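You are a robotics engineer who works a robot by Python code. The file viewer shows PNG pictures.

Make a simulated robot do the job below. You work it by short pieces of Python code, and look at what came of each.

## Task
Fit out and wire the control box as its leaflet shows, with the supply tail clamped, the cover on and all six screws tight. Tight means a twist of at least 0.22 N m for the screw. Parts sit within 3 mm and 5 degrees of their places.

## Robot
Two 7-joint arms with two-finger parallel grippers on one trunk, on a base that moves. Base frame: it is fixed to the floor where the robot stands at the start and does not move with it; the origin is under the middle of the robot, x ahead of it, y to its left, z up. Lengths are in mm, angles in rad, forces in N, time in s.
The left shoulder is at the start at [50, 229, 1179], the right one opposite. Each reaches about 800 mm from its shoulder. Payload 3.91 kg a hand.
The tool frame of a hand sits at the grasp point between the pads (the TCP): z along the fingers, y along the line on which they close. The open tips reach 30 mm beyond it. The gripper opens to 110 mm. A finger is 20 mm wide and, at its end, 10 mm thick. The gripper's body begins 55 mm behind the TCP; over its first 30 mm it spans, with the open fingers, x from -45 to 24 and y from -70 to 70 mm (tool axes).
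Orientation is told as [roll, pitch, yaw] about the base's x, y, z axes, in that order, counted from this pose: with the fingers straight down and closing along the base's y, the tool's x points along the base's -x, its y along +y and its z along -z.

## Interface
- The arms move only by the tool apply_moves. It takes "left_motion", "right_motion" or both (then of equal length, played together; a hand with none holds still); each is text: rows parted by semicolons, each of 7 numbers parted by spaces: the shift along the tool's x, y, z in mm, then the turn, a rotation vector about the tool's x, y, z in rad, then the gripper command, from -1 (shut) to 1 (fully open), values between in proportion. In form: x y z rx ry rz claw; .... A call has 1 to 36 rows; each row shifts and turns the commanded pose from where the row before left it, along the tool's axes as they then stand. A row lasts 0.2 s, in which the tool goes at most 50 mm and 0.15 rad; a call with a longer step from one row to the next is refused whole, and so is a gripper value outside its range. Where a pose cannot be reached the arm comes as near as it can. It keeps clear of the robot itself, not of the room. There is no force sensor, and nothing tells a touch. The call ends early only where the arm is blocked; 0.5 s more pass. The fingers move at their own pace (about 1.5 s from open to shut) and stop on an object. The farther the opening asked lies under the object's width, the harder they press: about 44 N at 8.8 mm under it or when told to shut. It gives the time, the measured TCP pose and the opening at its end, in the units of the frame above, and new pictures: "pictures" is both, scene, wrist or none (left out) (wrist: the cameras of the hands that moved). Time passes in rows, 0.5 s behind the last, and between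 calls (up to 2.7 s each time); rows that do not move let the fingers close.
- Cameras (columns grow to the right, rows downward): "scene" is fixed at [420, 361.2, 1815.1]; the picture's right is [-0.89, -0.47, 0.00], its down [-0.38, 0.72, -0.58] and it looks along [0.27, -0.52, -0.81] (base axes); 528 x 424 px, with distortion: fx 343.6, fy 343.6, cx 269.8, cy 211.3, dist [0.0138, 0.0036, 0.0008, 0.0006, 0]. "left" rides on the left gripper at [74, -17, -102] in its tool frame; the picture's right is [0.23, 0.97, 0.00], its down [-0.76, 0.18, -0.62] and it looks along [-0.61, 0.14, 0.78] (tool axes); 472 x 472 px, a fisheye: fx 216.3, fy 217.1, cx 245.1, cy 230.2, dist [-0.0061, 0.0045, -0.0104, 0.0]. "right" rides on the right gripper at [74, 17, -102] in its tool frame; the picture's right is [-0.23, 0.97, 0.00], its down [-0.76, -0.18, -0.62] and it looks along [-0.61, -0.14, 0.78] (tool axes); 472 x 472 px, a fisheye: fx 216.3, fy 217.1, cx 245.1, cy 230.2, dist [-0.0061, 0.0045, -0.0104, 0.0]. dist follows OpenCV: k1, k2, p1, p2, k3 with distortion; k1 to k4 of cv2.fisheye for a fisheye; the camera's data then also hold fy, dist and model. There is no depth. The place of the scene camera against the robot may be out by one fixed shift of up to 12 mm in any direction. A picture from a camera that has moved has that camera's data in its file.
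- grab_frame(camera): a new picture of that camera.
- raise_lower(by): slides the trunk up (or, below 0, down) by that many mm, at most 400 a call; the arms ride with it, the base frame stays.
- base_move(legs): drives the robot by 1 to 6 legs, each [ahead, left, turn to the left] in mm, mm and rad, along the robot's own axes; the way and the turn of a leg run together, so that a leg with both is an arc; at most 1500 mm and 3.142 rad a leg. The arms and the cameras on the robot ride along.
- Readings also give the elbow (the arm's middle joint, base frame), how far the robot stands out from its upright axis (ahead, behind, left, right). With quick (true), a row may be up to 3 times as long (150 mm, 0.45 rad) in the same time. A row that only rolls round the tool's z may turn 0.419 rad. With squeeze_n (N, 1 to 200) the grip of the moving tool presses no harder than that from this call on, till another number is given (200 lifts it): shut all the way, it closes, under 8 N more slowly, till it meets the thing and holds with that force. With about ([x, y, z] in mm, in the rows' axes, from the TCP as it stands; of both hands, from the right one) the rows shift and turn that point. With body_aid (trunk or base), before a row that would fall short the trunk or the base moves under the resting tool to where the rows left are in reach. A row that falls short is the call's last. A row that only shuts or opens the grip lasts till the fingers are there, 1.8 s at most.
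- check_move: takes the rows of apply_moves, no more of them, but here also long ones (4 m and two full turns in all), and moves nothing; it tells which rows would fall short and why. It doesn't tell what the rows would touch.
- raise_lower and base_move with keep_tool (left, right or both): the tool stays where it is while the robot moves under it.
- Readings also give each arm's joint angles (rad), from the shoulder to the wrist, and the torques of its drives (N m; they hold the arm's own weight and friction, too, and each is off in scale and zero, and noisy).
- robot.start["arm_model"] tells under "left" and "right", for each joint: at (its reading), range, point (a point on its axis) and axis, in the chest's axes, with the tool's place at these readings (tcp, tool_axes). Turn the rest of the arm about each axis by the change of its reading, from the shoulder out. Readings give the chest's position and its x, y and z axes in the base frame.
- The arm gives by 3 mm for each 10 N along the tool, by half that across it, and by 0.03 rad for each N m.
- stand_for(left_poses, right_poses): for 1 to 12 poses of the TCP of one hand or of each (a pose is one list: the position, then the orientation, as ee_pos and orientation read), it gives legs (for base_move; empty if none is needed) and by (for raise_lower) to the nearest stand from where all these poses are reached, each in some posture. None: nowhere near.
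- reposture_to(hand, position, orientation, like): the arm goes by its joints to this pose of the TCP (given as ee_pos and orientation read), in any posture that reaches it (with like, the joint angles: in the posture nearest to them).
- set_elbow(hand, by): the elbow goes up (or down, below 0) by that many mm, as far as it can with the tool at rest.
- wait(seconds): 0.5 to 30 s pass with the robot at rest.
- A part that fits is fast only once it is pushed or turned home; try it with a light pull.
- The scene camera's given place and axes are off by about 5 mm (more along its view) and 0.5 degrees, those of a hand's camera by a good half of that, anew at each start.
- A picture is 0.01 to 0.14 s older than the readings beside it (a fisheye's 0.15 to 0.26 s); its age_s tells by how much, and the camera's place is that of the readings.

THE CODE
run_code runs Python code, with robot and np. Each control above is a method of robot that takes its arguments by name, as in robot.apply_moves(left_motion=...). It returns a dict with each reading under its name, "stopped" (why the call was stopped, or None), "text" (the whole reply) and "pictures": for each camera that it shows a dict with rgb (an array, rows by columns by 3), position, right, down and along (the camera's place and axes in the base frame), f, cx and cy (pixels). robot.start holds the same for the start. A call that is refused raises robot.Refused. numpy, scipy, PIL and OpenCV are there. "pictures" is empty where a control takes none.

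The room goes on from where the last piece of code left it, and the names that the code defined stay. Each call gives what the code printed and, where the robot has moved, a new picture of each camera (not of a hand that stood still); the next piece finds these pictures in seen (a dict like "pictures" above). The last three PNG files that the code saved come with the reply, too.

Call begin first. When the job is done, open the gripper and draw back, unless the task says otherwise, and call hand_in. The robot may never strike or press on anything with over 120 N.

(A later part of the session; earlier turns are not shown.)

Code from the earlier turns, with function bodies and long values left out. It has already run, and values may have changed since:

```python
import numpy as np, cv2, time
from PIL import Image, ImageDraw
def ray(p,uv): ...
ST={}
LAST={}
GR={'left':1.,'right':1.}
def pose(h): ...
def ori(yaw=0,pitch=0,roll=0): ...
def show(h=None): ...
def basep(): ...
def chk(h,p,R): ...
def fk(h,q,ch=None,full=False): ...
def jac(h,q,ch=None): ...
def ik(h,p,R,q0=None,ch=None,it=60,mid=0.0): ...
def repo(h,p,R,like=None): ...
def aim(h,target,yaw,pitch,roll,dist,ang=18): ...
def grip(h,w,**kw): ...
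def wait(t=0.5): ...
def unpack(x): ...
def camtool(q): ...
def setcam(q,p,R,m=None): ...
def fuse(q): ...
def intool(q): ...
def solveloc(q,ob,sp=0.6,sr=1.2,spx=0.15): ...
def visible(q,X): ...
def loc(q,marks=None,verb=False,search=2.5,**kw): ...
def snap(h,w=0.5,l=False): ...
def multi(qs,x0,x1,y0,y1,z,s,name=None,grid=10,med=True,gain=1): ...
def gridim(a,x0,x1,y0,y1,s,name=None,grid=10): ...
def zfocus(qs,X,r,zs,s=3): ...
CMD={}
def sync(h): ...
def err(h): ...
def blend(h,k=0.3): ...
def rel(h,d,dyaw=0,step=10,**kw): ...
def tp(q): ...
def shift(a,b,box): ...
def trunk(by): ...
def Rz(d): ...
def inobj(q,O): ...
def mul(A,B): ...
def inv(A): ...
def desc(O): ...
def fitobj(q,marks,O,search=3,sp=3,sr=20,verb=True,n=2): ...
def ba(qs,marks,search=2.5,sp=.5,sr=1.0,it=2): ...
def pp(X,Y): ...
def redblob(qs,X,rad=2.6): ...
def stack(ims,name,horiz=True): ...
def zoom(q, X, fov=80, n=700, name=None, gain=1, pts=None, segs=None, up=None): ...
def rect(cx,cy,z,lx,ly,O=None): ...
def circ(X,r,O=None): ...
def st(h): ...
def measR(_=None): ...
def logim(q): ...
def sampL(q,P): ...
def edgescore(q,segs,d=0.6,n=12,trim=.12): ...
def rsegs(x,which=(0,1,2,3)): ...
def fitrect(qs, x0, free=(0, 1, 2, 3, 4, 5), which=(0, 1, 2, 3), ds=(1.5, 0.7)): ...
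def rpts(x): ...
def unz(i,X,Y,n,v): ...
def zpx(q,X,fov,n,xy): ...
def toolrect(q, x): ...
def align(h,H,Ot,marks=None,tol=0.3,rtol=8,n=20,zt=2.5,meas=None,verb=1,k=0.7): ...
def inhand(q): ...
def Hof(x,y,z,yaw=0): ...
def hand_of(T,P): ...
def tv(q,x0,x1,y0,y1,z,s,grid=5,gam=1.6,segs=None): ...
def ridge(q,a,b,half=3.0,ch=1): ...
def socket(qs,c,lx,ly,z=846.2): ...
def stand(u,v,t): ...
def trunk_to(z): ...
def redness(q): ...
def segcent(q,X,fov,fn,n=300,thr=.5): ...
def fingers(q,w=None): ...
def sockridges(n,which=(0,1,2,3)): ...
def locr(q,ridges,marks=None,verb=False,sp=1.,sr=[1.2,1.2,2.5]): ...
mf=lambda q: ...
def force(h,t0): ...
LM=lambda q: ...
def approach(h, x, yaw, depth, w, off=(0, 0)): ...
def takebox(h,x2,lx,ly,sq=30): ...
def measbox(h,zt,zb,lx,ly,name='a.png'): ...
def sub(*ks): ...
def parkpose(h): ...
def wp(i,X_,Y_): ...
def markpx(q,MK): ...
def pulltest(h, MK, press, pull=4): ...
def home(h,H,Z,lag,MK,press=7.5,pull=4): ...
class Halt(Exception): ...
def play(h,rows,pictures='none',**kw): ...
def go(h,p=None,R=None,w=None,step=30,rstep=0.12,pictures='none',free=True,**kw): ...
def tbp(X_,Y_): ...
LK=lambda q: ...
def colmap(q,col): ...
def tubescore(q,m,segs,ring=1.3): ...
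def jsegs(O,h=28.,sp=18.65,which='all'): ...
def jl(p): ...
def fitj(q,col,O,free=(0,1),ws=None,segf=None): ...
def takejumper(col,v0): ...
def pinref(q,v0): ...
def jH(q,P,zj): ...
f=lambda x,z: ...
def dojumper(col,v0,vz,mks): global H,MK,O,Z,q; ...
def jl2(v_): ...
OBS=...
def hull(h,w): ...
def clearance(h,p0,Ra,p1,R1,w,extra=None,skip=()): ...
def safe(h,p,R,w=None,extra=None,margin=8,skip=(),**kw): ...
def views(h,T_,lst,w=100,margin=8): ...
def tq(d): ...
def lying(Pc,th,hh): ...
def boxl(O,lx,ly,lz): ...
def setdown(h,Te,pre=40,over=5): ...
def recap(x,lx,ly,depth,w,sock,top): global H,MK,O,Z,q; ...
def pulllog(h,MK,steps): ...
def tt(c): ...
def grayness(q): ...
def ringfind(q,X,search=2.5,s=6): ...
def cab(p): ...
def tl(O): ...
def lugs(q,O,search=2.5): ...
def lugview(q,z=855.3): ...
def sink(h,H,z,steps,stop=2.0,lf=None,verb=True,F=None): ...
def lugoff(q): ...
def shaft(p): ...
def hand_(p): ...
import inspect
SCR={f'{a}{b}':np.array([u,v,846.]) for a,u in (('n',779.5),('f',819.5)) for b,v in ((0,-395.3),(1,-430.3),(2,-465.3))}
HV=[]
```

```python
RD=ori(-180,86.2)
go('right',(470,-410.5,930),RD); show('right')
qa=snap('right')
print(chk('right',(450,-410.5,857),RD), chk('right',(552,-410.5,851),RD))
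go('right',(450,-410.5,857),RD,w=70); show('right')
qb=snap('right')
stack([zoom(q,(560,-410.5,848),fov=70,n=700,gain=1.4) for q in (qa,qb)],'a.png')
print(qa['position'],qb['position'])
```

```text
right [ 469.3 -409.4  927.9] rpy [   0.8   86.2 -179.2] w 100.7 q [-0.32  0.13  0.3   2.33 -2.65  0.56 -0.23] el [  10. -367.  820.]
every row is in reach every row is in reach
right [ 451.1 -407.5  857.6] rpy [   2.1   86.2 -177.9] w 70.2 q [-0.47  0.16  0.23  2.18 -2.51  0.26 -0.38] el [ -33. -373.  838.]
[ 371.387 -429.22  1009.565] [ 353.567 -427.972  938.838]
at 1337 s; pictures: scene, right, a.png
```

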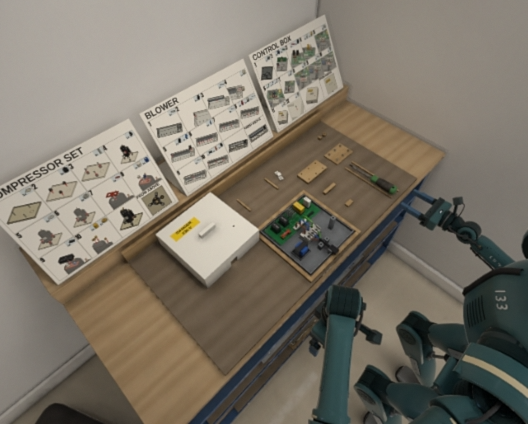

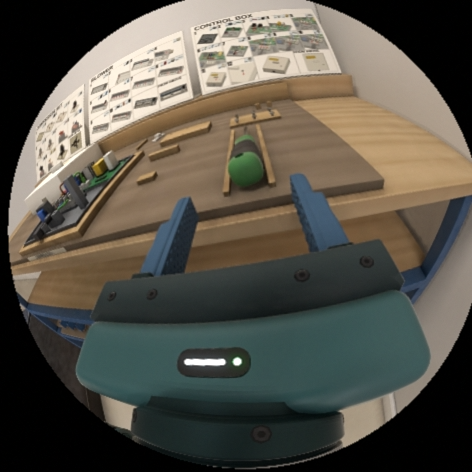

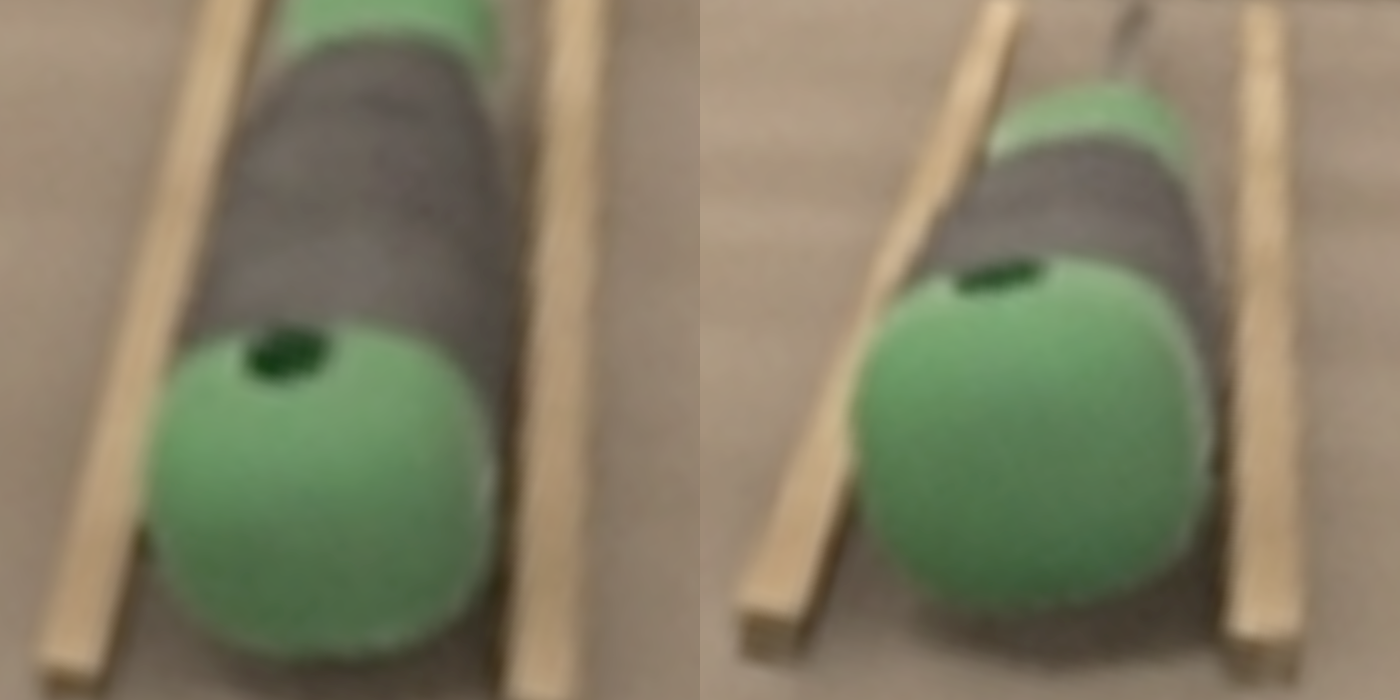

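```python
print(CMD['right'][0] if isinstance(CMD['right'],tuple) else CMD['right'], err('right'))
go('right',(490,-410.5,857),RD,w=60,step=15); show('right')
qc=snap('right')
RAIL=[rect_ for rect_ in ([(524.4,-385.5,838),(731,-385.5,838),(731,-391.7,838),(524.4,-391.7,838),(524.4,-385.5,838)],[(524.4,-429.7,838),(731,-429.7,838),(731,-435.7,838),(524.4,-435.7,838),(524.4,-429.7,838)])]
AX=[(527,-410.5,850.7),(729,-411,839.2)]
i1=zoom(qc,(570,-410.5,848),fov=90,n=800,gain=1.4,segs=RAIL+[AX])
i2=zoom(qc,(720,-410.5,840),fov=70,n=800,gain=1.4,segs=RAIL)
stack([i1,i2],'a.png')
```

```text
[ 450.31  -409.593  857.248] [ 0.847  2.049  0.878 -1.406  0.611 -0.218]
right [ 490.5 -410.1  857.8] rpy [   1.5   86.2 -178.5] w 59.6 q [-0.32  0.14  0.22  2.09 -2.53  0.32 -0.39] el [   6. -370.  820.]
at 1339 s; pictures: scene, right, a.png
```

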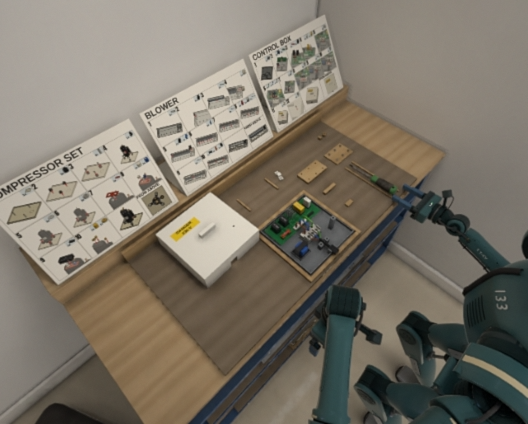

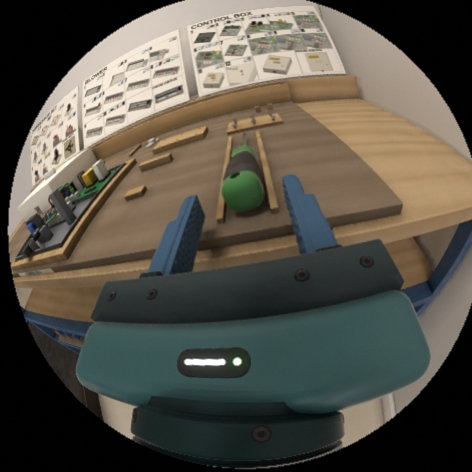

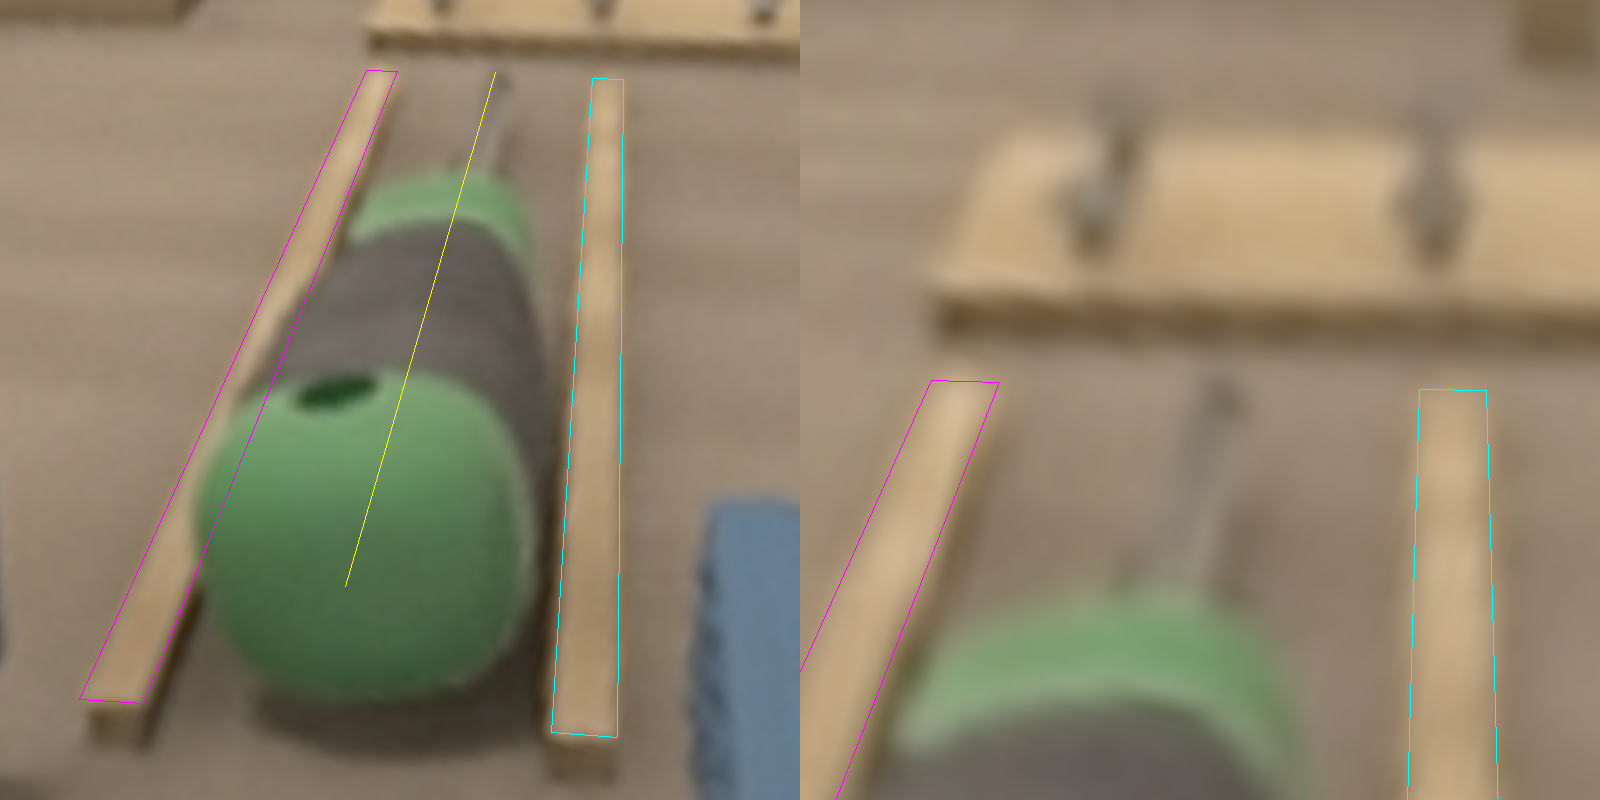

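```python
t0=np.array(ST['right_joint torques'])
go('right',(530,-410.6,854),RD,w=56,step=10); show('right')
go('right',(551,-410.6,851.5),RD,w=56,step=6); show('right'); print(err('right'))
qd=snap('right')
T=qd['T']; print(type(T))
p,R=pose('right'); print(p+R@np.array([0,0,178]))
i1=zoom(qd,(570,-410.5,848),fov=110,n=800,gain=1.4,segs=RAIL+[AX,[p+R@np.array([0,0,-25]),p+R@np.array([0,0,178])]])
i2=zoom(qd,(720,-410.5,840),fov=60,n=800,gain=1.4,segs=RAIL+[[p+R@np.array([0,0,150]),p+R@np.array([0,0,178])]])
stack([i1,i2],'a.png')
```

```text
right [ 529.7 -410.6  852.4] rpy [   2.1   86.3 -178. ] w 55.6 q [-0.19  0.14  0.2   1.98 -2.54  0.34 -0.41] el [  49. -367.  816.]
right [ 552.3 -411.1  851.7] rpy [   1.9   86.3 -178.1] w 55.6 q [-0.12  0.14  0.19  1.91 -2.55  0.34 -0.42] el [  65. -368.  811.]
[ 0.836 -0.345  0.298 -1.541 -1.093 -0.913]
<class 'tuple'>
[ 729.489 -411.037  839.525]
at 1342 s; pictures: scene, right, a.png
```

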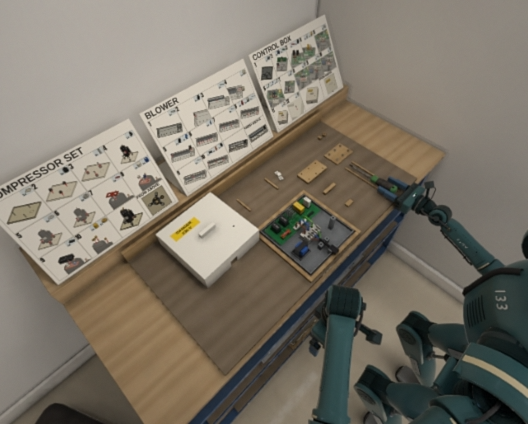

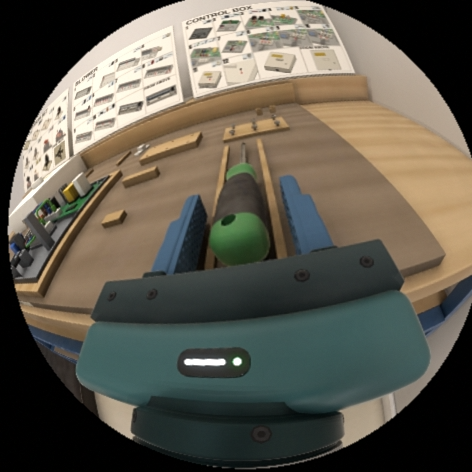

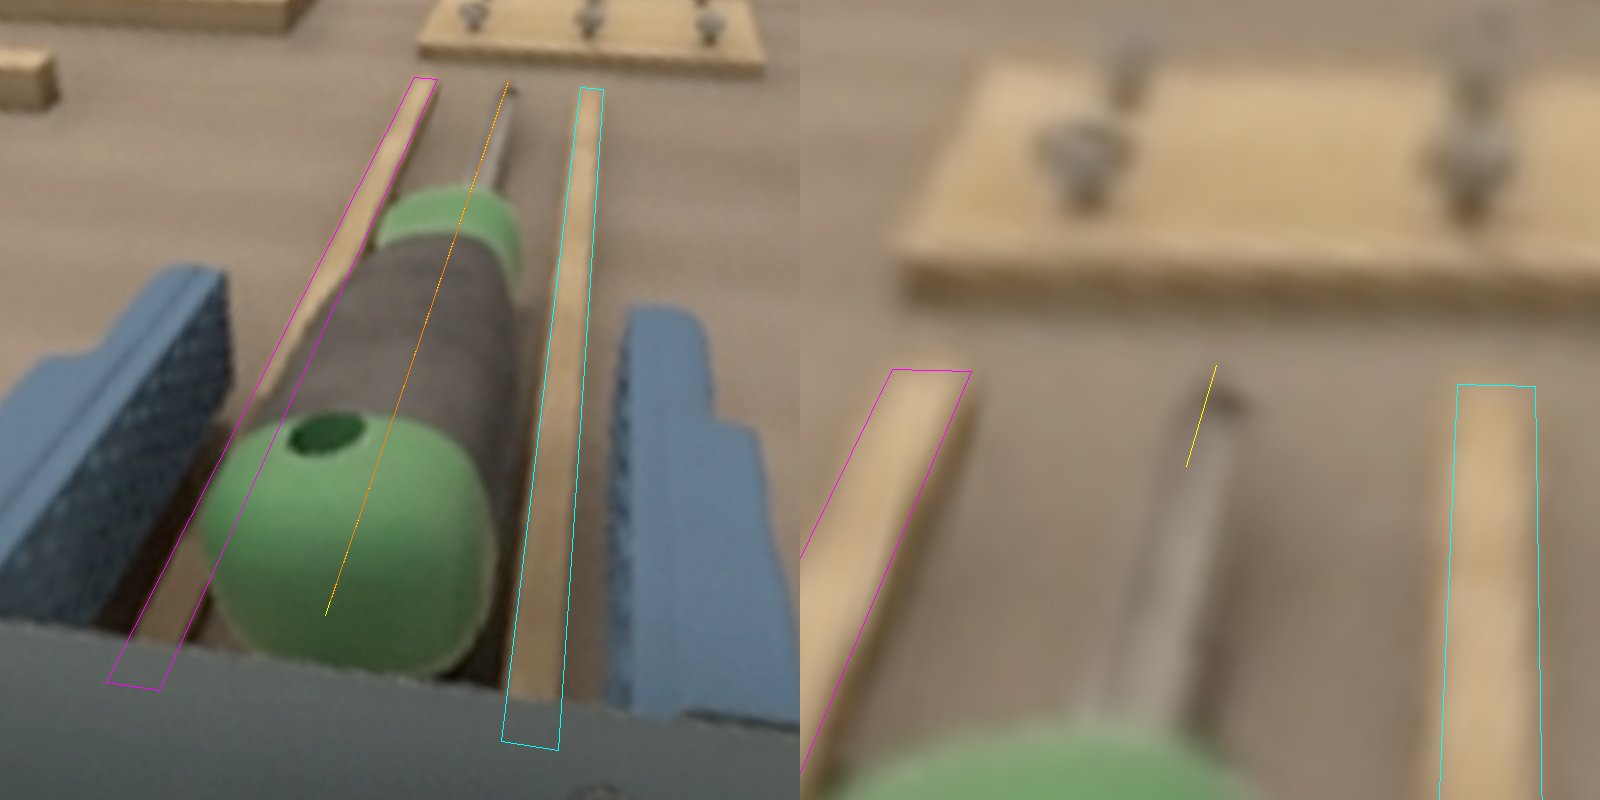

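```python
DRV0=(CMD['right'][0].copy(),CMD['right'][1].copy()); DRVB=basep().copy()
rel('right',(0,0,-0.5))
grip('right',0,squeeze_n=10); wait(0.8); show('right')
grip('right',0,squeeze_n=200); wait(0.8); show('right'); print(err('right'))
qe=snap('right')
trunk(15); show('right')
qf=snap('right')
ims=[]
for q in (qe,qf):
    p,R=q['T']
    ims.append(zoom(q,p+R@np.array([0,0,40]),fov=90,n=700,gain=1.4,segs=[[p+R@np.array([0,0,-25]),p+R@np.array([0,0,178])]]))
stack(ims,'a.png')
```

```text
right [ 550.7 -411.9  851.3] rpy [ -2.1  86.  177.8] w 33.3 q [-0.12  0.13  0.19  1.91 -2.55  0.35 -0.42] el [  65. -365.  810.]
right [ 550.6 -411.8  851.3] rpy [ -2.1  86.  177.9] w 32.9 q [-0.12  0.13  0.19  1.91 -2.55  0.35 -0.42] el [  65. -365.  810.]
[-0.829 -1.057  0.398  3.24   3.895  0.928]
right [ 551.2 -412.1  866. ] rpy [ -1.9  85.8 177.9] w 32.9 q [-0.12  0.14  0.19  1.91 -2.57  0.34 -0.39] el [  68. -369.  827.]
at 1348 s; pictures: scene, right, left, a.png
```

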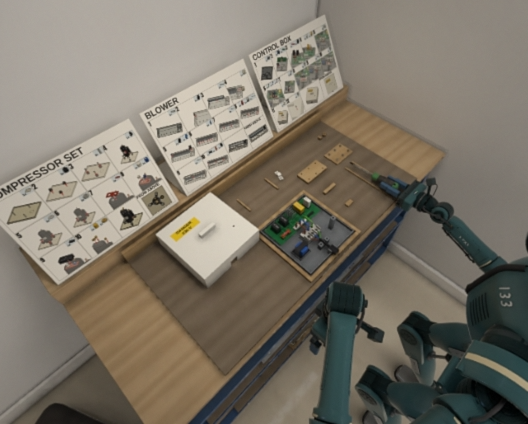

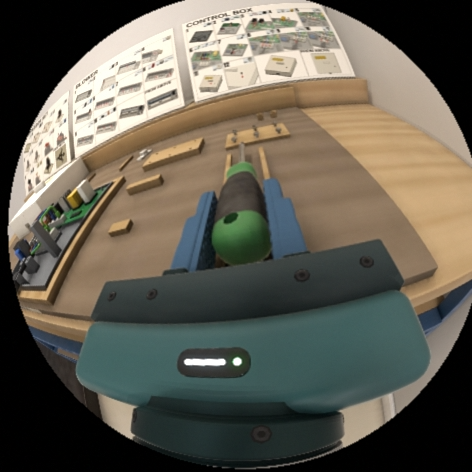

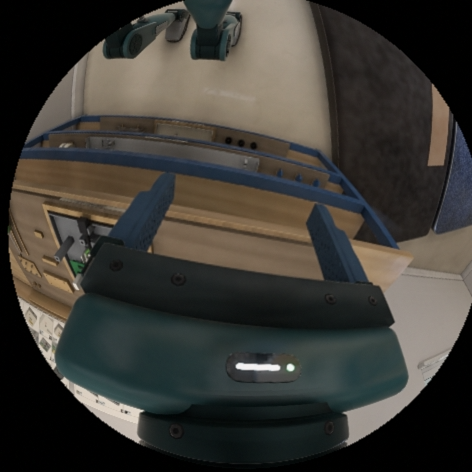

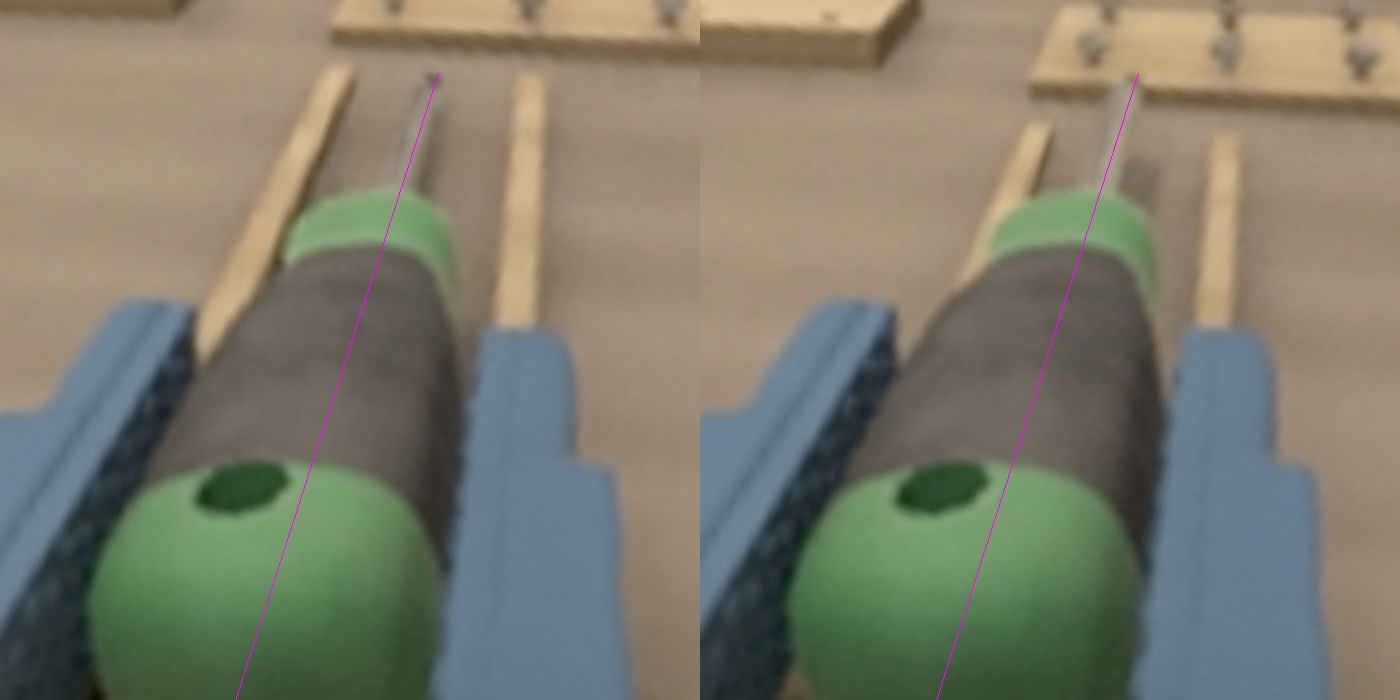

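```python
go('right',(520,-410,930),RD)
trunk_to(1200)
show('right')
go('right',(470,-400,1080),ori(-180,60)); show('right')
go('right',(450,-380,1100),ori(-180,30)); show('right')
go('right',(430,-350,1100),ori(-180,0)); show('right')
print(ST["right joints allow a turn about the tool's z of"] )
```

```text
right [ 520.8 -411.4  995.8] rpy [ -2.3  85.8 177.7] w 32.9 q [-0.15  0.09  0.27  2.15 -2.62  0.57 -0.34] el [  60. -353.  893.]
right [ 470.  -399.  1079.7] rpy [ -0.2  60.  179.9] w 32.7 q [ 0.2   0.22  0.28  2.49 -2.78  1.67  0.  ] el [ 165. -392.  907.]
right [ 449.4 -381.6 1097. ] rpy [ -0.1  30.  179.6] w 32.7 q [ 0.67  0.87 -0.2   2.31 -2.12  2.    0.74] el [ 226. -554. 1051.]
right [ 429.6 -352.6 1098.6] rpy [  -0.1   -0.3 -179.8] w 32.7 q [ 1.28  0.97 -0.91  2.02 -1.53  2.02  1.  ] el [ 268. -569. 1160.]
[1.92, -4.014]
at 1355 s; pictures: scene, right, left
```

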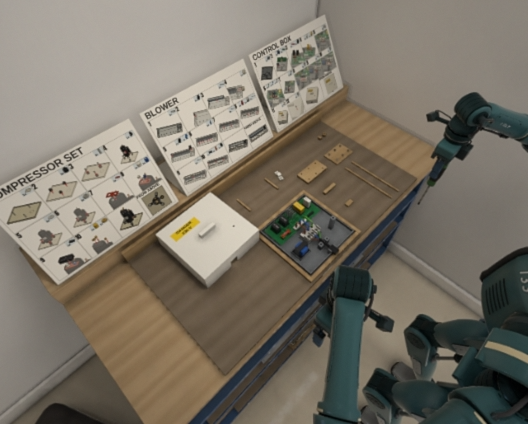

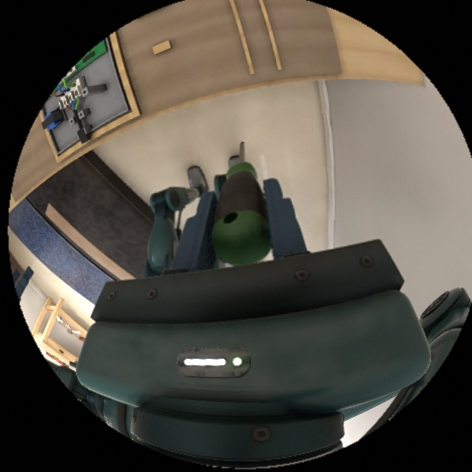

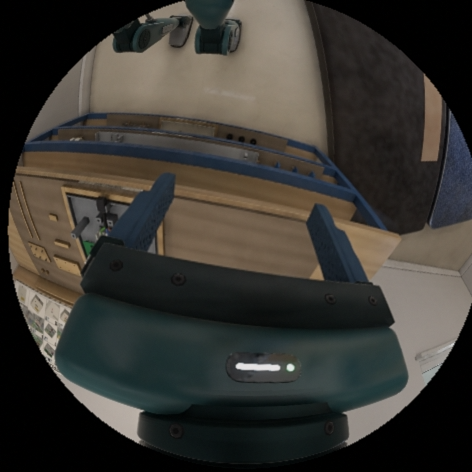

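```python
go('right',(430,-170,1190),ori(-150,0)); show('right')
go('left',(400,150,1060),ori(60,0)); show('left')
go('left',(410,60,1000),ori(70,45)); show('left')
RL=ori(70,85)
tipw=np.array([430,-170,1190-177.])
pl=tipw-RL@np.array([62,-17,0])
print(pl, chk('left',pl-RL[:,2]*100,RL), chk('left',pl,RL))
```

```text
right [ 431.2 -171.5 1189.9] rpy [   0.1   -0.1 -149.8] w 32.7 q [ 1.97  0.49 -1.47  1.78 -1.16  1.77  0.81] el [ 345. -450. 1313.]
left [ 401.4  150.2 1058.9] rpy [ 0.3 -0.1 60. ] w 100.4 q [ 1.52  1.09 -1.35  2.18 -1.49  1.74 -1.  ] el [ 246.  401. 1202.]
left [408.7  59.9 998.9] rpy [ 0.1 44.9 69.9] w 100.4 q [ 1.14  1.07 -1.28  1.95 -1.07  1.22 -1.2 ] el [ 243.  399. 1141.]
[ 415.873 -159.108  951.236] every row is in reach every row is in reach
at 1361 s; pictures: scene, right, left
```

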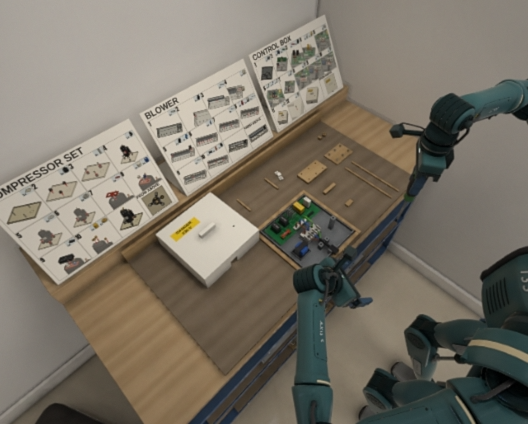

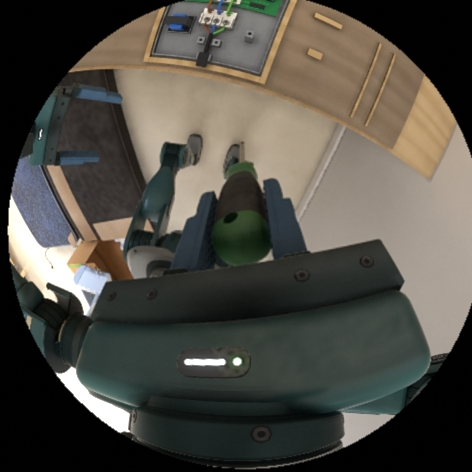

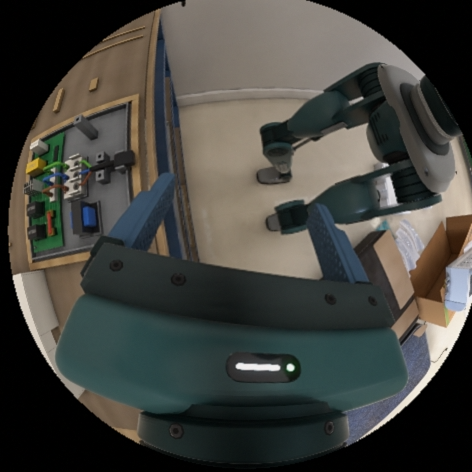

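```python
RL=ori(100,85)
pl=tipw-RL@np.array([62,-17,0])
print(pl, chk('left',pl-RL[:,2]*120,RL))
go('left',pl-RL[:,2]*120,RL); show('left')
go('left',pl-RL[:,2]*10,RL); show('left')
q=snap('left')
stack([Image.fromarray(q['rgb']).resize((708,708),Image.LANCZOS),zoom(q,tipw,fov=40,n=708,gain=1.3,up=(0,0,1))],'a.png')
```

```text
[ 412.32  -167.63   951.236] every row is in reach
left [392.7 -48.9 962.5] rpy [  2.3  85.  101.8] w 100.4 q [ 0.48  0.94 -1.08  2.05 -0.64  0.4  -1.69] el [ 188.  377. 1028.]
left [ 411.2 -160.7  952.9] rpy [  1.3  85.  101.2] w 100.4 q [ 0.72  0.62 -1.36  1.9  -0.81  0.16 -1.51] el [ 261.  304. 1007.]
at 1365 s; pictures: scene, left, a.png
```

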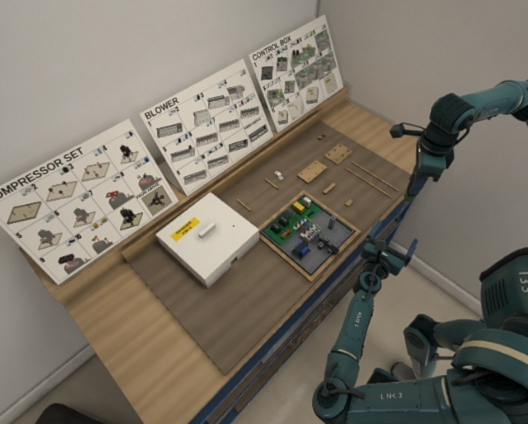

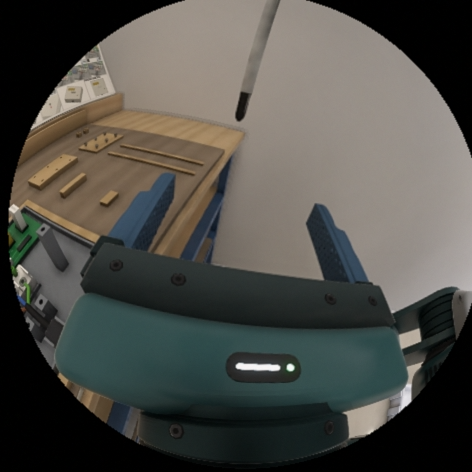

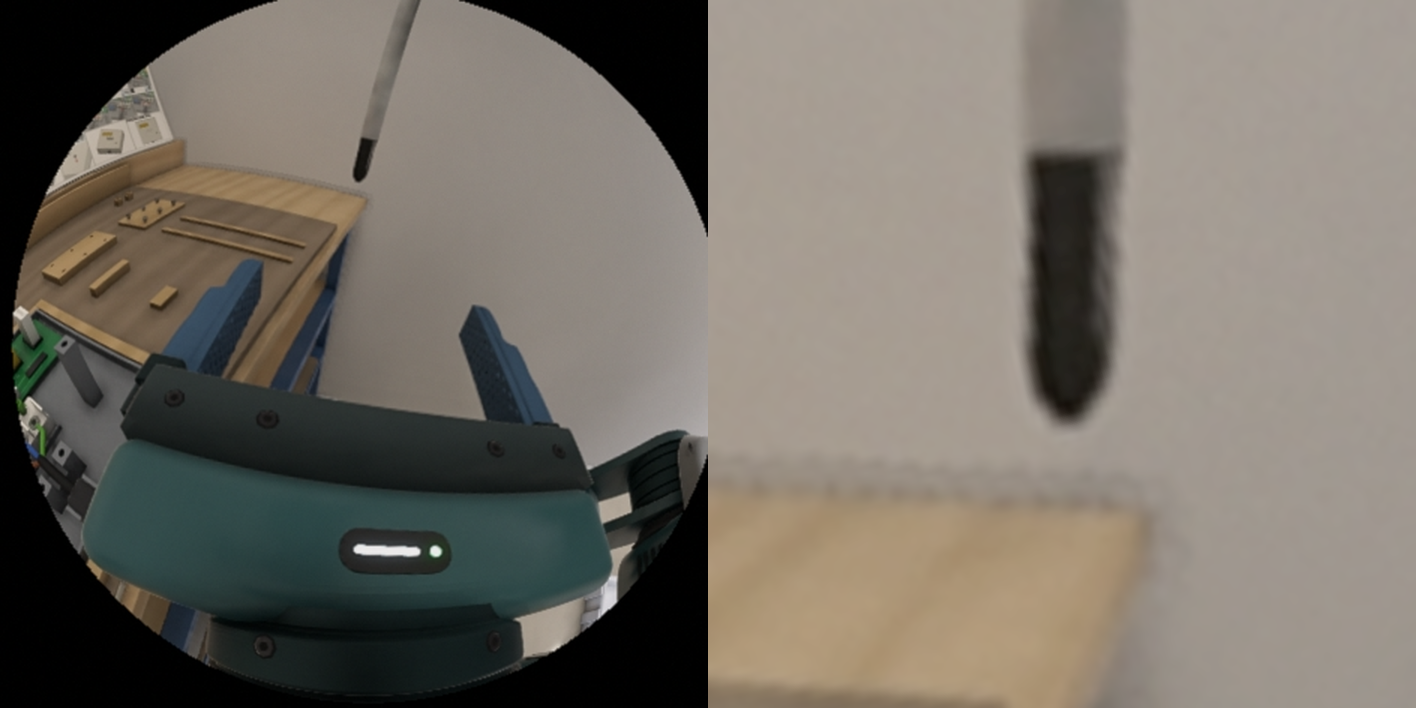

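```python
import dis,io
def brief(f):
    out=[]
    for i in dis.get_instructions(f):
        if i.opname in ('RESUME','PRECALL','PUSH_NULL','CACHE','COPY_FREE_VARS','MAKE_CELL'): continue
        a=i.argrepr if i.argrepr else ''
        if i.opname.startswith('LOAD'): out.append(a.replace('NULL + ','').replace('NULL|self + ','.')[:40])
        elif i.opname.startswith('STORE'): out.append('=>'+a+';')
        else: out.append(f'<{i.opname.lower()[:9]} {a}>' if a else f'<{i.opname.lower()[:9]}>')
    print(f.__name__,':',' '.join(out)); print()
for f in (play,go,grip,trunk,sync,force,snap): brief(f)
```

```text
play : range + NULL 0 len + NULL rows <call> 36 <call> <get_iter> <extended_> <for_iter to L6> =>i; i 36 <binary_op +> len + NULL rows <call> <compare_o >=> =>last; h '_motion' <binary_op +> txt + NULL rows, i i 36 <binary_op +> <binary_sl> <call> <build_map> =>a, a; update + NULL|self kw <call> <pop_top> last <to_bool> <pop_jump_ to L2> pictures 'none' <compare_o bool(!=)> <pop_jump_ to L2> pictures, a 'pictures' =>; upd + NULL robot apply_moves () <build_map> a <dict_merg> <call_func> <call> =>r; CMD h <binary_su> <unpack_se> =>p, R; rows, i i 36 <binary_op +> <binary_sl> <get_iter> <for_iter to L4> =>w, p; R np array + NULL|self w None 3 <binary_sl> <call> <binary_op @> <binary_op +> =>p, R; Rot from_rotvec + NULL|self w 3 6 <binary_sl> <call> as_matrix + NULL|self <call> <binary_op @> =>R; <jump_back to L3> <end_for> <pop_top> p, R <build_tup> CMD h =>; err + NULL h <call> =>e; r get + NULL|self 'stopped' <call> <to_bool> <pop_jump_ to L5> 'short' r 'text' <binary_su> <contains_> <pop_jump_ to L5> np abs + NULL|self e None 3 <binary_sl> <call> max + NULL|self <call> 15 <compare_o bool(>)> <pop_jump_ to L5> np abs + NULL|self e 3 None <binary_sl> <call> max +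 NULL|self <call> 80 <compare_o bool(>)> <pop_jump_ to L5> <extended_> <jump_back to L1> print + NULL r 'text' <binary_su> -500 None <binary_sl> <call> <pop_top> sync + NULL h <call> <pop_top> Halt + NULL 'move did not finish ' str + NULL e round + NULL|self 1 <call> <call> <binary_op +> <call> <raise_var> <end_for> <pop_top> r <return_va>

go : CMD h <binary_su> <unpack_se> =>p0, Ra; p <pop_jump_ to L1> p0 <jump_forw to L2> np array + NULL|self p float <call> =>p; R <pop_jump_ to L3> Ra =>R; w <pop_jump_ to L4> g2c + NULL w <call> GR h =>; np linalg norm + NULL|self p, p0 <binary_op -> <call> 25 <compare_o bool(>)> <pop_jump_ to L5> np linalg norm + NULL|self Rot from_matrix + NULL|self Ra T R <binary_op @> <call> as_rotvec + NULL|self <call> <call> 0.2 <compare_o bool(>)> <pop_jump_ to L6> robot check_move () <build_map> h '_motion' <binary_op +> txt + NULL rows_between + NULL p0, Ra p, R 60 0.3 GR h <binary_su> 4 <call> <call> <build_map> <dict_merg> <call_func> 'text' <binary_su> =>t; t startswith + NULL|self 'every' <call> <to_bool> <pop_jump_ to L6> Halt + NULL t <call> <raise_var> play + NULL h rows_between + NULL p0, Ra p, R step, rstep GR h <binary_su> <call> pictures <build_tup> <build_map> kw <dict_merg> <call_func> =>r; err + NULL h <call> =>e; free <to_bool> <pop_jump_ to L9> np abs + NULL|self e None 3 <binary_sl> <call> max + NULL|self <call> 5 <compare_o bool(>)> <pop_jump_ to L7> np abs + NULL|self e 3 None <binary_sl> <call> max + NULL|self <call> 20 <compare_o bool(>)> <pop_jump_ to L8> print + NULL 'NOTE' h 'off by' e round + NULL|self 1 <call> <call> <pop_top> r <return_va> blend + NULL h 0.3 <call> <pop_top> r <return_va>

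grip : g2c + NULL w <call> GR h =>; play + NULL h 0 0 0 0 0 0 GR h <binary_su> <build_lis> <build_lis> <build_tup> <build_map> kw <dict_merg> <call_func> <pop_top> ST h '_gripper_width' <binary_op +> <binary_su> <return_va>

trunk : upd + NULL robot raise_lower + NULL|self float + NULL by <call> ('by',) <call_kw> <call> =>r; CMD <get_iter> <for_iter to L2> =>h; CMD h <binary_su> 0 <binary_su> 0 0 by <build_lis> <binary_op +> CMD h <binary_su> 1 <binary_su> <build_tup> CMD h =>; <jump_back to L1> <end_for> <pop_top> r get + NULL|self 'stopped' <call> <to_bool> <pop_jump_ to L5> CMD <get_iter> <for_iter to L4> =>h; sync + NULL h <call> <pop_top> <jump_back to L3> <end_for> <pop_top> r <return_va>

sync : pose + NULL h <call> <unpack_se> =>p, R; p BE h <binary_su> <binary_op +> R <build_tup> CMD h =>; <return_co None>

force : jac + NULL h ST h '_joint angles' <binary_op +> <binary_su> <call> None 3 <binary_sl> 1000 <binary_op /> =>J; np array + NULL|self ST h '_joint torques' <binary_op +> <binary_su> <call> t0 <binary_op -> =>dt; 1 np array + NULL|self <build_lis> (0.3, 0.3, 0.2, 0.2, 0.08, 0.08, 0.08) <list_exte> <call> <binary_op /> =>w; np linalg lstsq + NULL|self J T w None None <build_sli> None <build_tup> <binary_su> <binary_op *> dt, w <binary_op *> None ('rcond',) <call_kw> 0 <binary_su> <unary_neg> <return_va>

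snap : w <to_bool> <pop_jump_ to L1> wait + NULL w <call> <pop_top> fuse + NULL grab + NULL h <call> <call> =>q; l <to_bool> <pop_jump_ to L2> loc + NULL q True ('verb',) <call_kw> <return_va> q <return_va>
at 1365 s; pictures: none, as the robot has not moved
```

```python
def spin(deg,rate=0.4,dz=0,h='right'):
    a=np.radians(deg); n=max(1,int(np.ceil(abs(a)/(rate if dz==0 else min(rate,0.149)))))
    return play(h,[[0,0,dz/n,0,0,a/n,GR[h]]]*n)
def q7(): return ST['right_joint angles'][6]
print(GR)
spin(-135); show('right')
TC=[]
for k in range(6):
    if k: spin(45 if k in (1,2) else 60)
    q=snap('left'); q['RT']=pose('right'); q['RC']=CMD['right']; q['q']=list(ST['right_joint angles']); TC.append(q); show('right')
stack([zoom(q,tipw+[0,0,4],fov=25,n=300,gain=1.3,up=(0,0,1)).crop((50,0,250,300)).resize((267,400)) for q in TC],'a.png')
```

```text
{'left': 0.8181818181818181, 'right': -1.0}
right [ 430.5 -169.9 1190.1] rpy [ -0.1   0.1 -15.2] w 32.7 q [ 1.94  0.49 -1.44  1.77 -1.18  1.79 -1.53] el [ 350. -446. 1304.]
right [ 430.4 -170.  1189.8] rpy [ -0.1   0.  -15.1] w 32.7 q [ 1.94  0.49 -1.44  1.77 -1.18  1.79 -1.53] el [ 350. -446. 1304.]
right [ 430.7 -170.2 1189.7] rpy [ -0.1   0.  -59.9] w 32.7 q [ 2.02  0.49 -1.54  1.77 -1.12  1.73 -0.78] el [ 340. -452. 1324.]
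right [ 431.4 -170.5 1189.2] rpy [  -0.2    0.  -104.8] w 32.7 q [ 2.1   0.49 -1.64  1.77 -1.07  1.66 -0.03] el [ 331. -450. 1345.]
right [ 431.8 -169.8 1189.3] rpy [   0.1   -0.2 -164.8] w 32.7 q [ 2.25  0.47 -1.82  1.77 -0.97  1.55  0.94] el [ 310. -444. 1375.]
right [ 430.5 -170.1 1189.8] rpy [ -0.2  -0.1 135.4] w 32.7 q [ 2.4   0.43 -2.    1.77 -0.85  1.43  1.9 ] el [ 286. -433. 1408.]
right [ 431.9 -169.7 1188.8] rpy [ 0.3  0.1 75.3] w 32.7 q [ 2.56  0.34 -2.21  1.76 -0.68  1.31  2.82] el [ 262. -408. 1441.]
at 1374 s; pictures: scene, right, a.png
```

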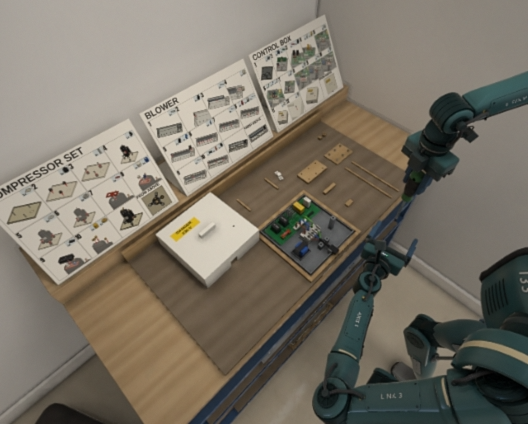

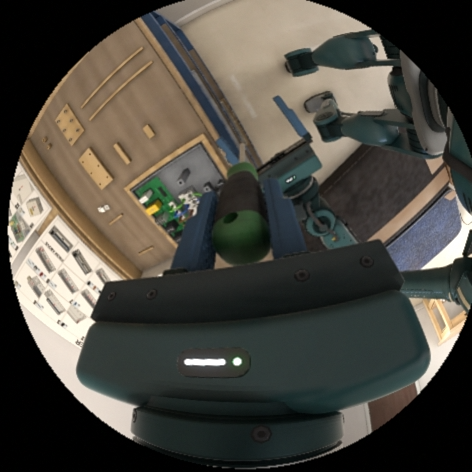

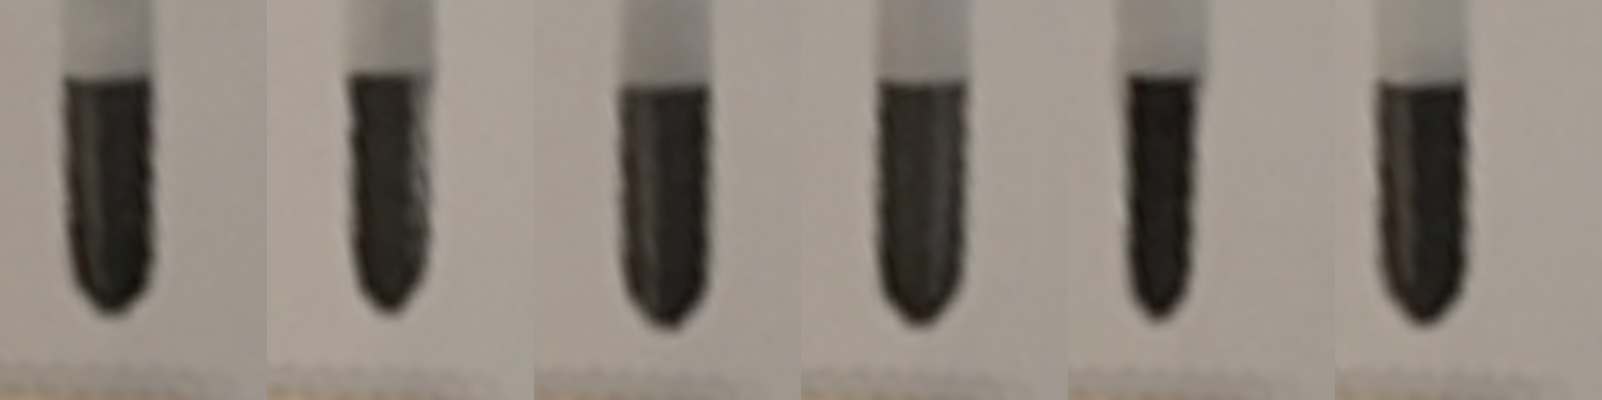

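```python
def tipfind(q,X,fov=30,n=600):
    im=np.array(zoom(q,X,fov=fov,n=n,up=(0,0,1))).astype(float).mean(2); v=LAST['v']
    from scipy import ndimage as ndi
    g=ndi.gaussian_filter(im,2); lo=np.percentile(g,1); bg=np.median(g); m=g<(lo+bg)/2
    lab,k=ndi.label(m); c=[(np.sum(lab==i),i) for i in range(1,k+1) if abs(np.nonzero(lab==i)[1].mean()-n/2)<n/4]; i=max(c)[1]
    ys,xs=np.nonzero(lab==i); yb=ys.max(); yt=np.percentile(ys,0.5); s=n/fov
    xb=xs[ys>yb-2.5*s].mean(); xt=xs[ys<yt+2*s].mean()
    return v['position'],ray(v,(xb,yb))[0],ray(v,(xt,yt))[0]
for k in range(6):
    spin(-50)
    q=snap('left'); q['RT']=pose('right'); q['RC']=CMD['right']; q['q']=list(ST['right_joint angles']); TC.append(q); show('right')
rows=[]
for q in TC:
    o,d,d2=tipfind(q,tipw+[0,0,3])
    o=TC[0]['position'] if False else o
    t=(tipw[1]-o[1])/d[1]; P=o+d*t; P2=o+d2*(tipw[1]-o[1])/d2[1]
    q['tip']=(o,d); p,R=q['RT']; pc,Rc=q['RC']
    print(P.round(2),(P2-P).round(2),'meas',(p+R@[0,0,180]).round(2),'cmd',(pc+Rc@[0,0,180]).round(2))
from scipy.optimize import least_squares
for key in ('RT','RC'):
    def res(x):
        r=[]
        for q in TC:
            p,R=q[key]; X=p+R@x[:3]+[x[3],0,0]; o,d=q['tip']; e=X-o; r+=list((e-d*(e@d))[[0,2]])
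        return np.array(r)
    s=least_squares(res,[0,0,180,0]); print(key,s.x.round(2),s.fun.reshape(-1,2).T.round(2))
```

```text
right [ 431.7 -168.5 1189.5] rpy [  0.1   0.  125. ] w 32.7 q [ 2.41  0.42 -2.02  1.77 -0.83  1.42  2.07] el [ 285. -431. 1411.]
right [ 431.7 -168.8 1189.5] rpy [  0.1  -0.2 175.1] w 32.7 q [ 2.29  0.46 -1.86  1.77 -0.94  1.52  1.28] el [ 306. -443. 1384.]
right [ 431.7 -168.5 1189.7] rpy [   0.    -0.3 -135.2] w 32.7 q [ 2.17  0.48 -1.72  1.77 -1.02  1.61  0.47] el [ 319. -446. 1355.]
right [ 430.1 -168.8 1190.9] rpy [  0.1  -0.1 -85. ] w 32.7 q [ 2.07  0.49 -1.59  1.77 -1.1   1.7  -0.35] el [ 334. -448. 1335.]
right [ 430.  -168.8 1191.1] rpy [  0.   -0.1 -34.9] w 32.7 q [ 1.99  0.49 -1.49  1.77 -1.15  1.76 -1.2 ] el [ 342. -447. 1318.]
right [ 430.1 -170.  1189.4] rpy [ 0.   0.1 15. ] w 32.7 q [ 1.94  0.49 -1.43  1.77 -1.18  1.8  -2.05] el [ 349. -451. 1304.]
[ 431.31 -170.   1009.52] [ 0.16  0.   15.21] meas [ 430.3 -170.3 1009.8] cmd [ 430.3  -170.52 1010.04]
[ 430.72 -170.   1009.65] [ 0.07  0.   15.39] meas [ 430.36 -170.37 1009.7 ] cmd [ 430.3  -170.52 1010.04]
[ 430.   -170.   1008.64] [ 0.09  0.   15.67] meas [ 430.69 -170.31 1009.2 ] cmd [ 430.3  -170.52 1010.04]
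[ 430.92 -170.   1008.81] [-0.16  0.   15.64] meas [ 431.35 -170.15 1009.3 ] cmd [ 430.3  -170.52 1010.04]
[ 432.72 -170.   1009.15] [-0.23  0.   15.66] meas [ 430.7  -169.64 1009.8 ] cmd [ 430.3  -170.52 1010.04]
[ 432.79 -170.   1008.83] [ 0.05  0.   15.47] meas [ 430.92 -169.83 1008.8 ] cmd [ 430.3  -170.52 1010.04]
[ 432.35 -170.   1008.8 ] [-0.05  0.   15.66] meas [ 431.44 -168.71 1009.5 ] cmd [ 430.3  -170.52 1010.04]
[ 430.79 -170.   1009.03] [-0.15  0.   15.67] meas [ 430.99 -168.94 1009.5 ] cmd [ 430.3  -170.52 1010.04]
[ 430.38 -170.   1009.41] [-0.17  0.   15.59] meas [ 431.09 -169.14 1009.7 ] cmd [ 430.3  -170.52 1010.04]
[ 430.75 -170.   1010.54] [-0.03  0.   15.39] meas [ 430.52 -168.93 1010.9 ] cmd [ 430.3  -170.52 1010.04]
[ 431.27 -170.   1010.88] [-0.01  0.   15.28] meas [ 430.34 -169.01 1011.1 ] cmd [ 430.3  -170.52 1010.04]
[ 431.92 -170.   1009.24] [ 0.04  0.   15.33] meas [ 429.76 -170.14 1009.4 ] cmd [ 430.3  -170.52 1010.04]
RT [ -1.    -0.9  180.28   0.75] [[ 0.21 -0.17  0.16  0.07 -0.97  0.16  0.48  0.38  0.25 -0.28  0.06 -0.34]
 [ 0.37  0.19  0.53  0.09 -0.12 -0.51 -0.24 -0.3  -0.17  0.07  0.02  0.06]]
RC [ -0.61  -1.15 180.8    1.33] [[ 0.27 -0.07  0.24 -0.08 -0.55  0.09  0.01  0.44 -0.02 -0.47 -0.19  0.33]
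 [ 0.19  0.01  0.77  0.28 -0.13  0.44  0.25  0.05 -0.13 -0.95 -1.14  0.38]]
at 1383 s; pictures: scene, right
```

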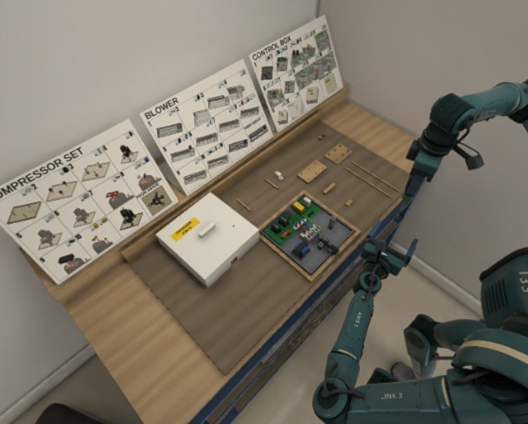

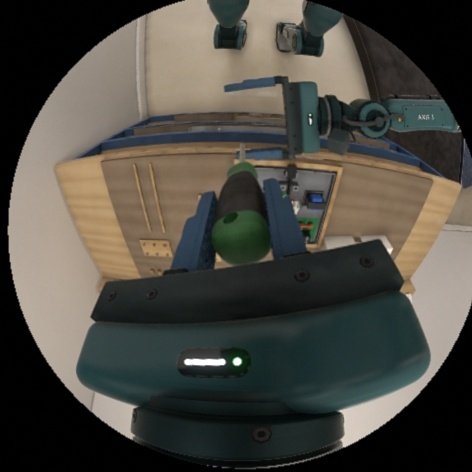

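```python
TIP=np.array([-0.8,-1.0,180.0])
go('left',pl-RL[:,2]*130+[0,0,20],RL)
go('left',(400,100,1060),ori(70,40))
go('left',(400,170,1070),ori(0,0)); show('left')
spin(105)
go('right',(430,-300,1150),ori(-90,0)); show('right')
stand(205,-70,0)
show('right'); show('left')
def tippos(which='meas'):
    p,R=pose('right') if which=='meas' else CMD['right']; return p+R@TIP
def tipgo(X,yaw=None,**kw):
    R=CMD['right'][1] if yaw is None else ori(yaw)
    return go('right',np.array(X,float)-R@TIP,R,**kw)
print(tippos())
print(chk('right',SCR['n0']+[0,0,180+20],ori(-120)),chk('right',SCR['f2']+[0,0,180+20],ori(-120)))
```

```text
left [ 399.5  170.8 1068.2] rpy [ 0.1 -0.2  0.1] w 100.4 q [ 1.46  1.15 -1.23  2.17 -1.47  1.79 -2.11] el [ 231.  411. 1190.]
right [ 430.8 -299.7 1147.2] rpy [ -0.2  -0.1 -89.7] w 32.7 q [ 2.09  0.89 -1.74  1.96 -1.18  1.67 -0.52] el [ 268. -552. 1303.]
base [198.366 -70.578   0.006] [450.0, 295.0, 570.0, 522.0]
right [ 598.  -276.4 1148.5] rpy [  0.   -0.1 -89.4] w 32.7 q [ 2.09  0.89 -1.74  1.96 -1.18  1.67 -0.52] el [ 437. -526. 1302.]
left [ 562.2  194.8 1067.7] rpy [ 0.1 -0.1  0.6] w 100.4 q [ 1.46  1.15 -1.24  2.18 -1.48  1.79 -2.11] el [ 394.  435. 1191.]
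[ 597.011 -277.525  968.502]
every row is in reach every row is in reach
at 1396 s; pictures: scene, right, left
```

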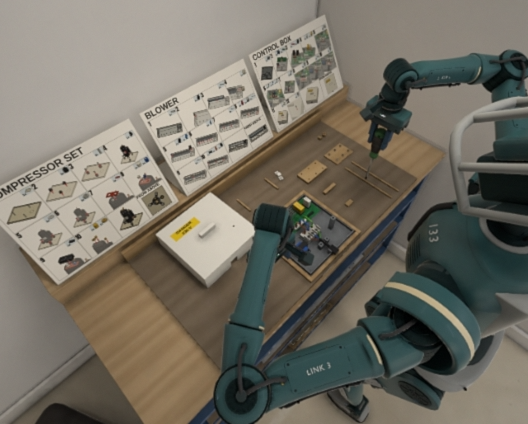

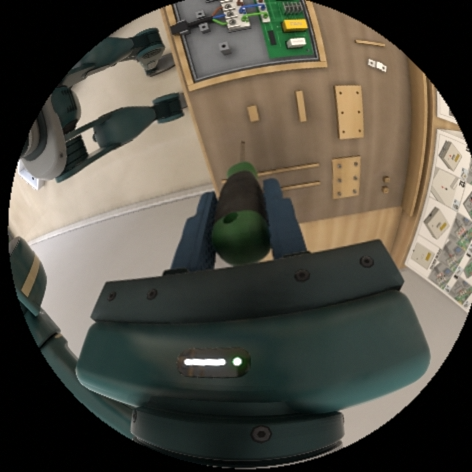

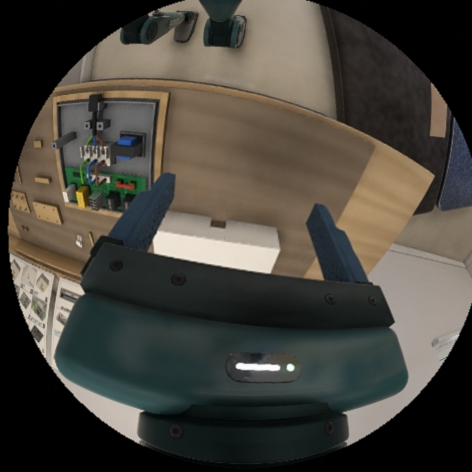

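```python
tipgo((760,-395,930),-90); show('right')
tipgo(SCR['n0']+[0,0,20],-90); show('right'); print(tippos())
q=snap('right'); p,R=q['T']; tp=p+R@TIP
SEG=[circ(*SCR[k],4.5) if False else [SCR[k]+[4.5*np.cos(a),4.5*np.sin(a),0] for a in np.linspace(0,2*np.pi,25)] for k in SCR]
i1=zoom(q,(799,-430,846),fov=130,n=800,gain=1.3,segs=SEG+[[tp,tp+[0,0,15]]])
i2=zoom(q,tp,fov=40,n=800,gain=1.3,segs=[[tp,tp+[0,0,15]]])
stack([i1,i2],'a.png')
```

```text
right [ 759.  -393.  1111.4] rpy [ -0.4   0.  -89.7] w 32.7 q [ 1.91  0.77 -1.82  1.21 -1.34  1.65 -1.15] el [ 480. -500. 1272.]
right [ 780.  -394.3 1044.6] rpy [ -0.4   0.  -89.7] w 32.7 q [ 1.77  0.72 -1.83  1.13 -1.38  1.53 -1.19] el [ 498. -485. 1246.]
[ 777.793 -395.08   864.611]
at 1400 s; pictures: scene, right, a.png
```

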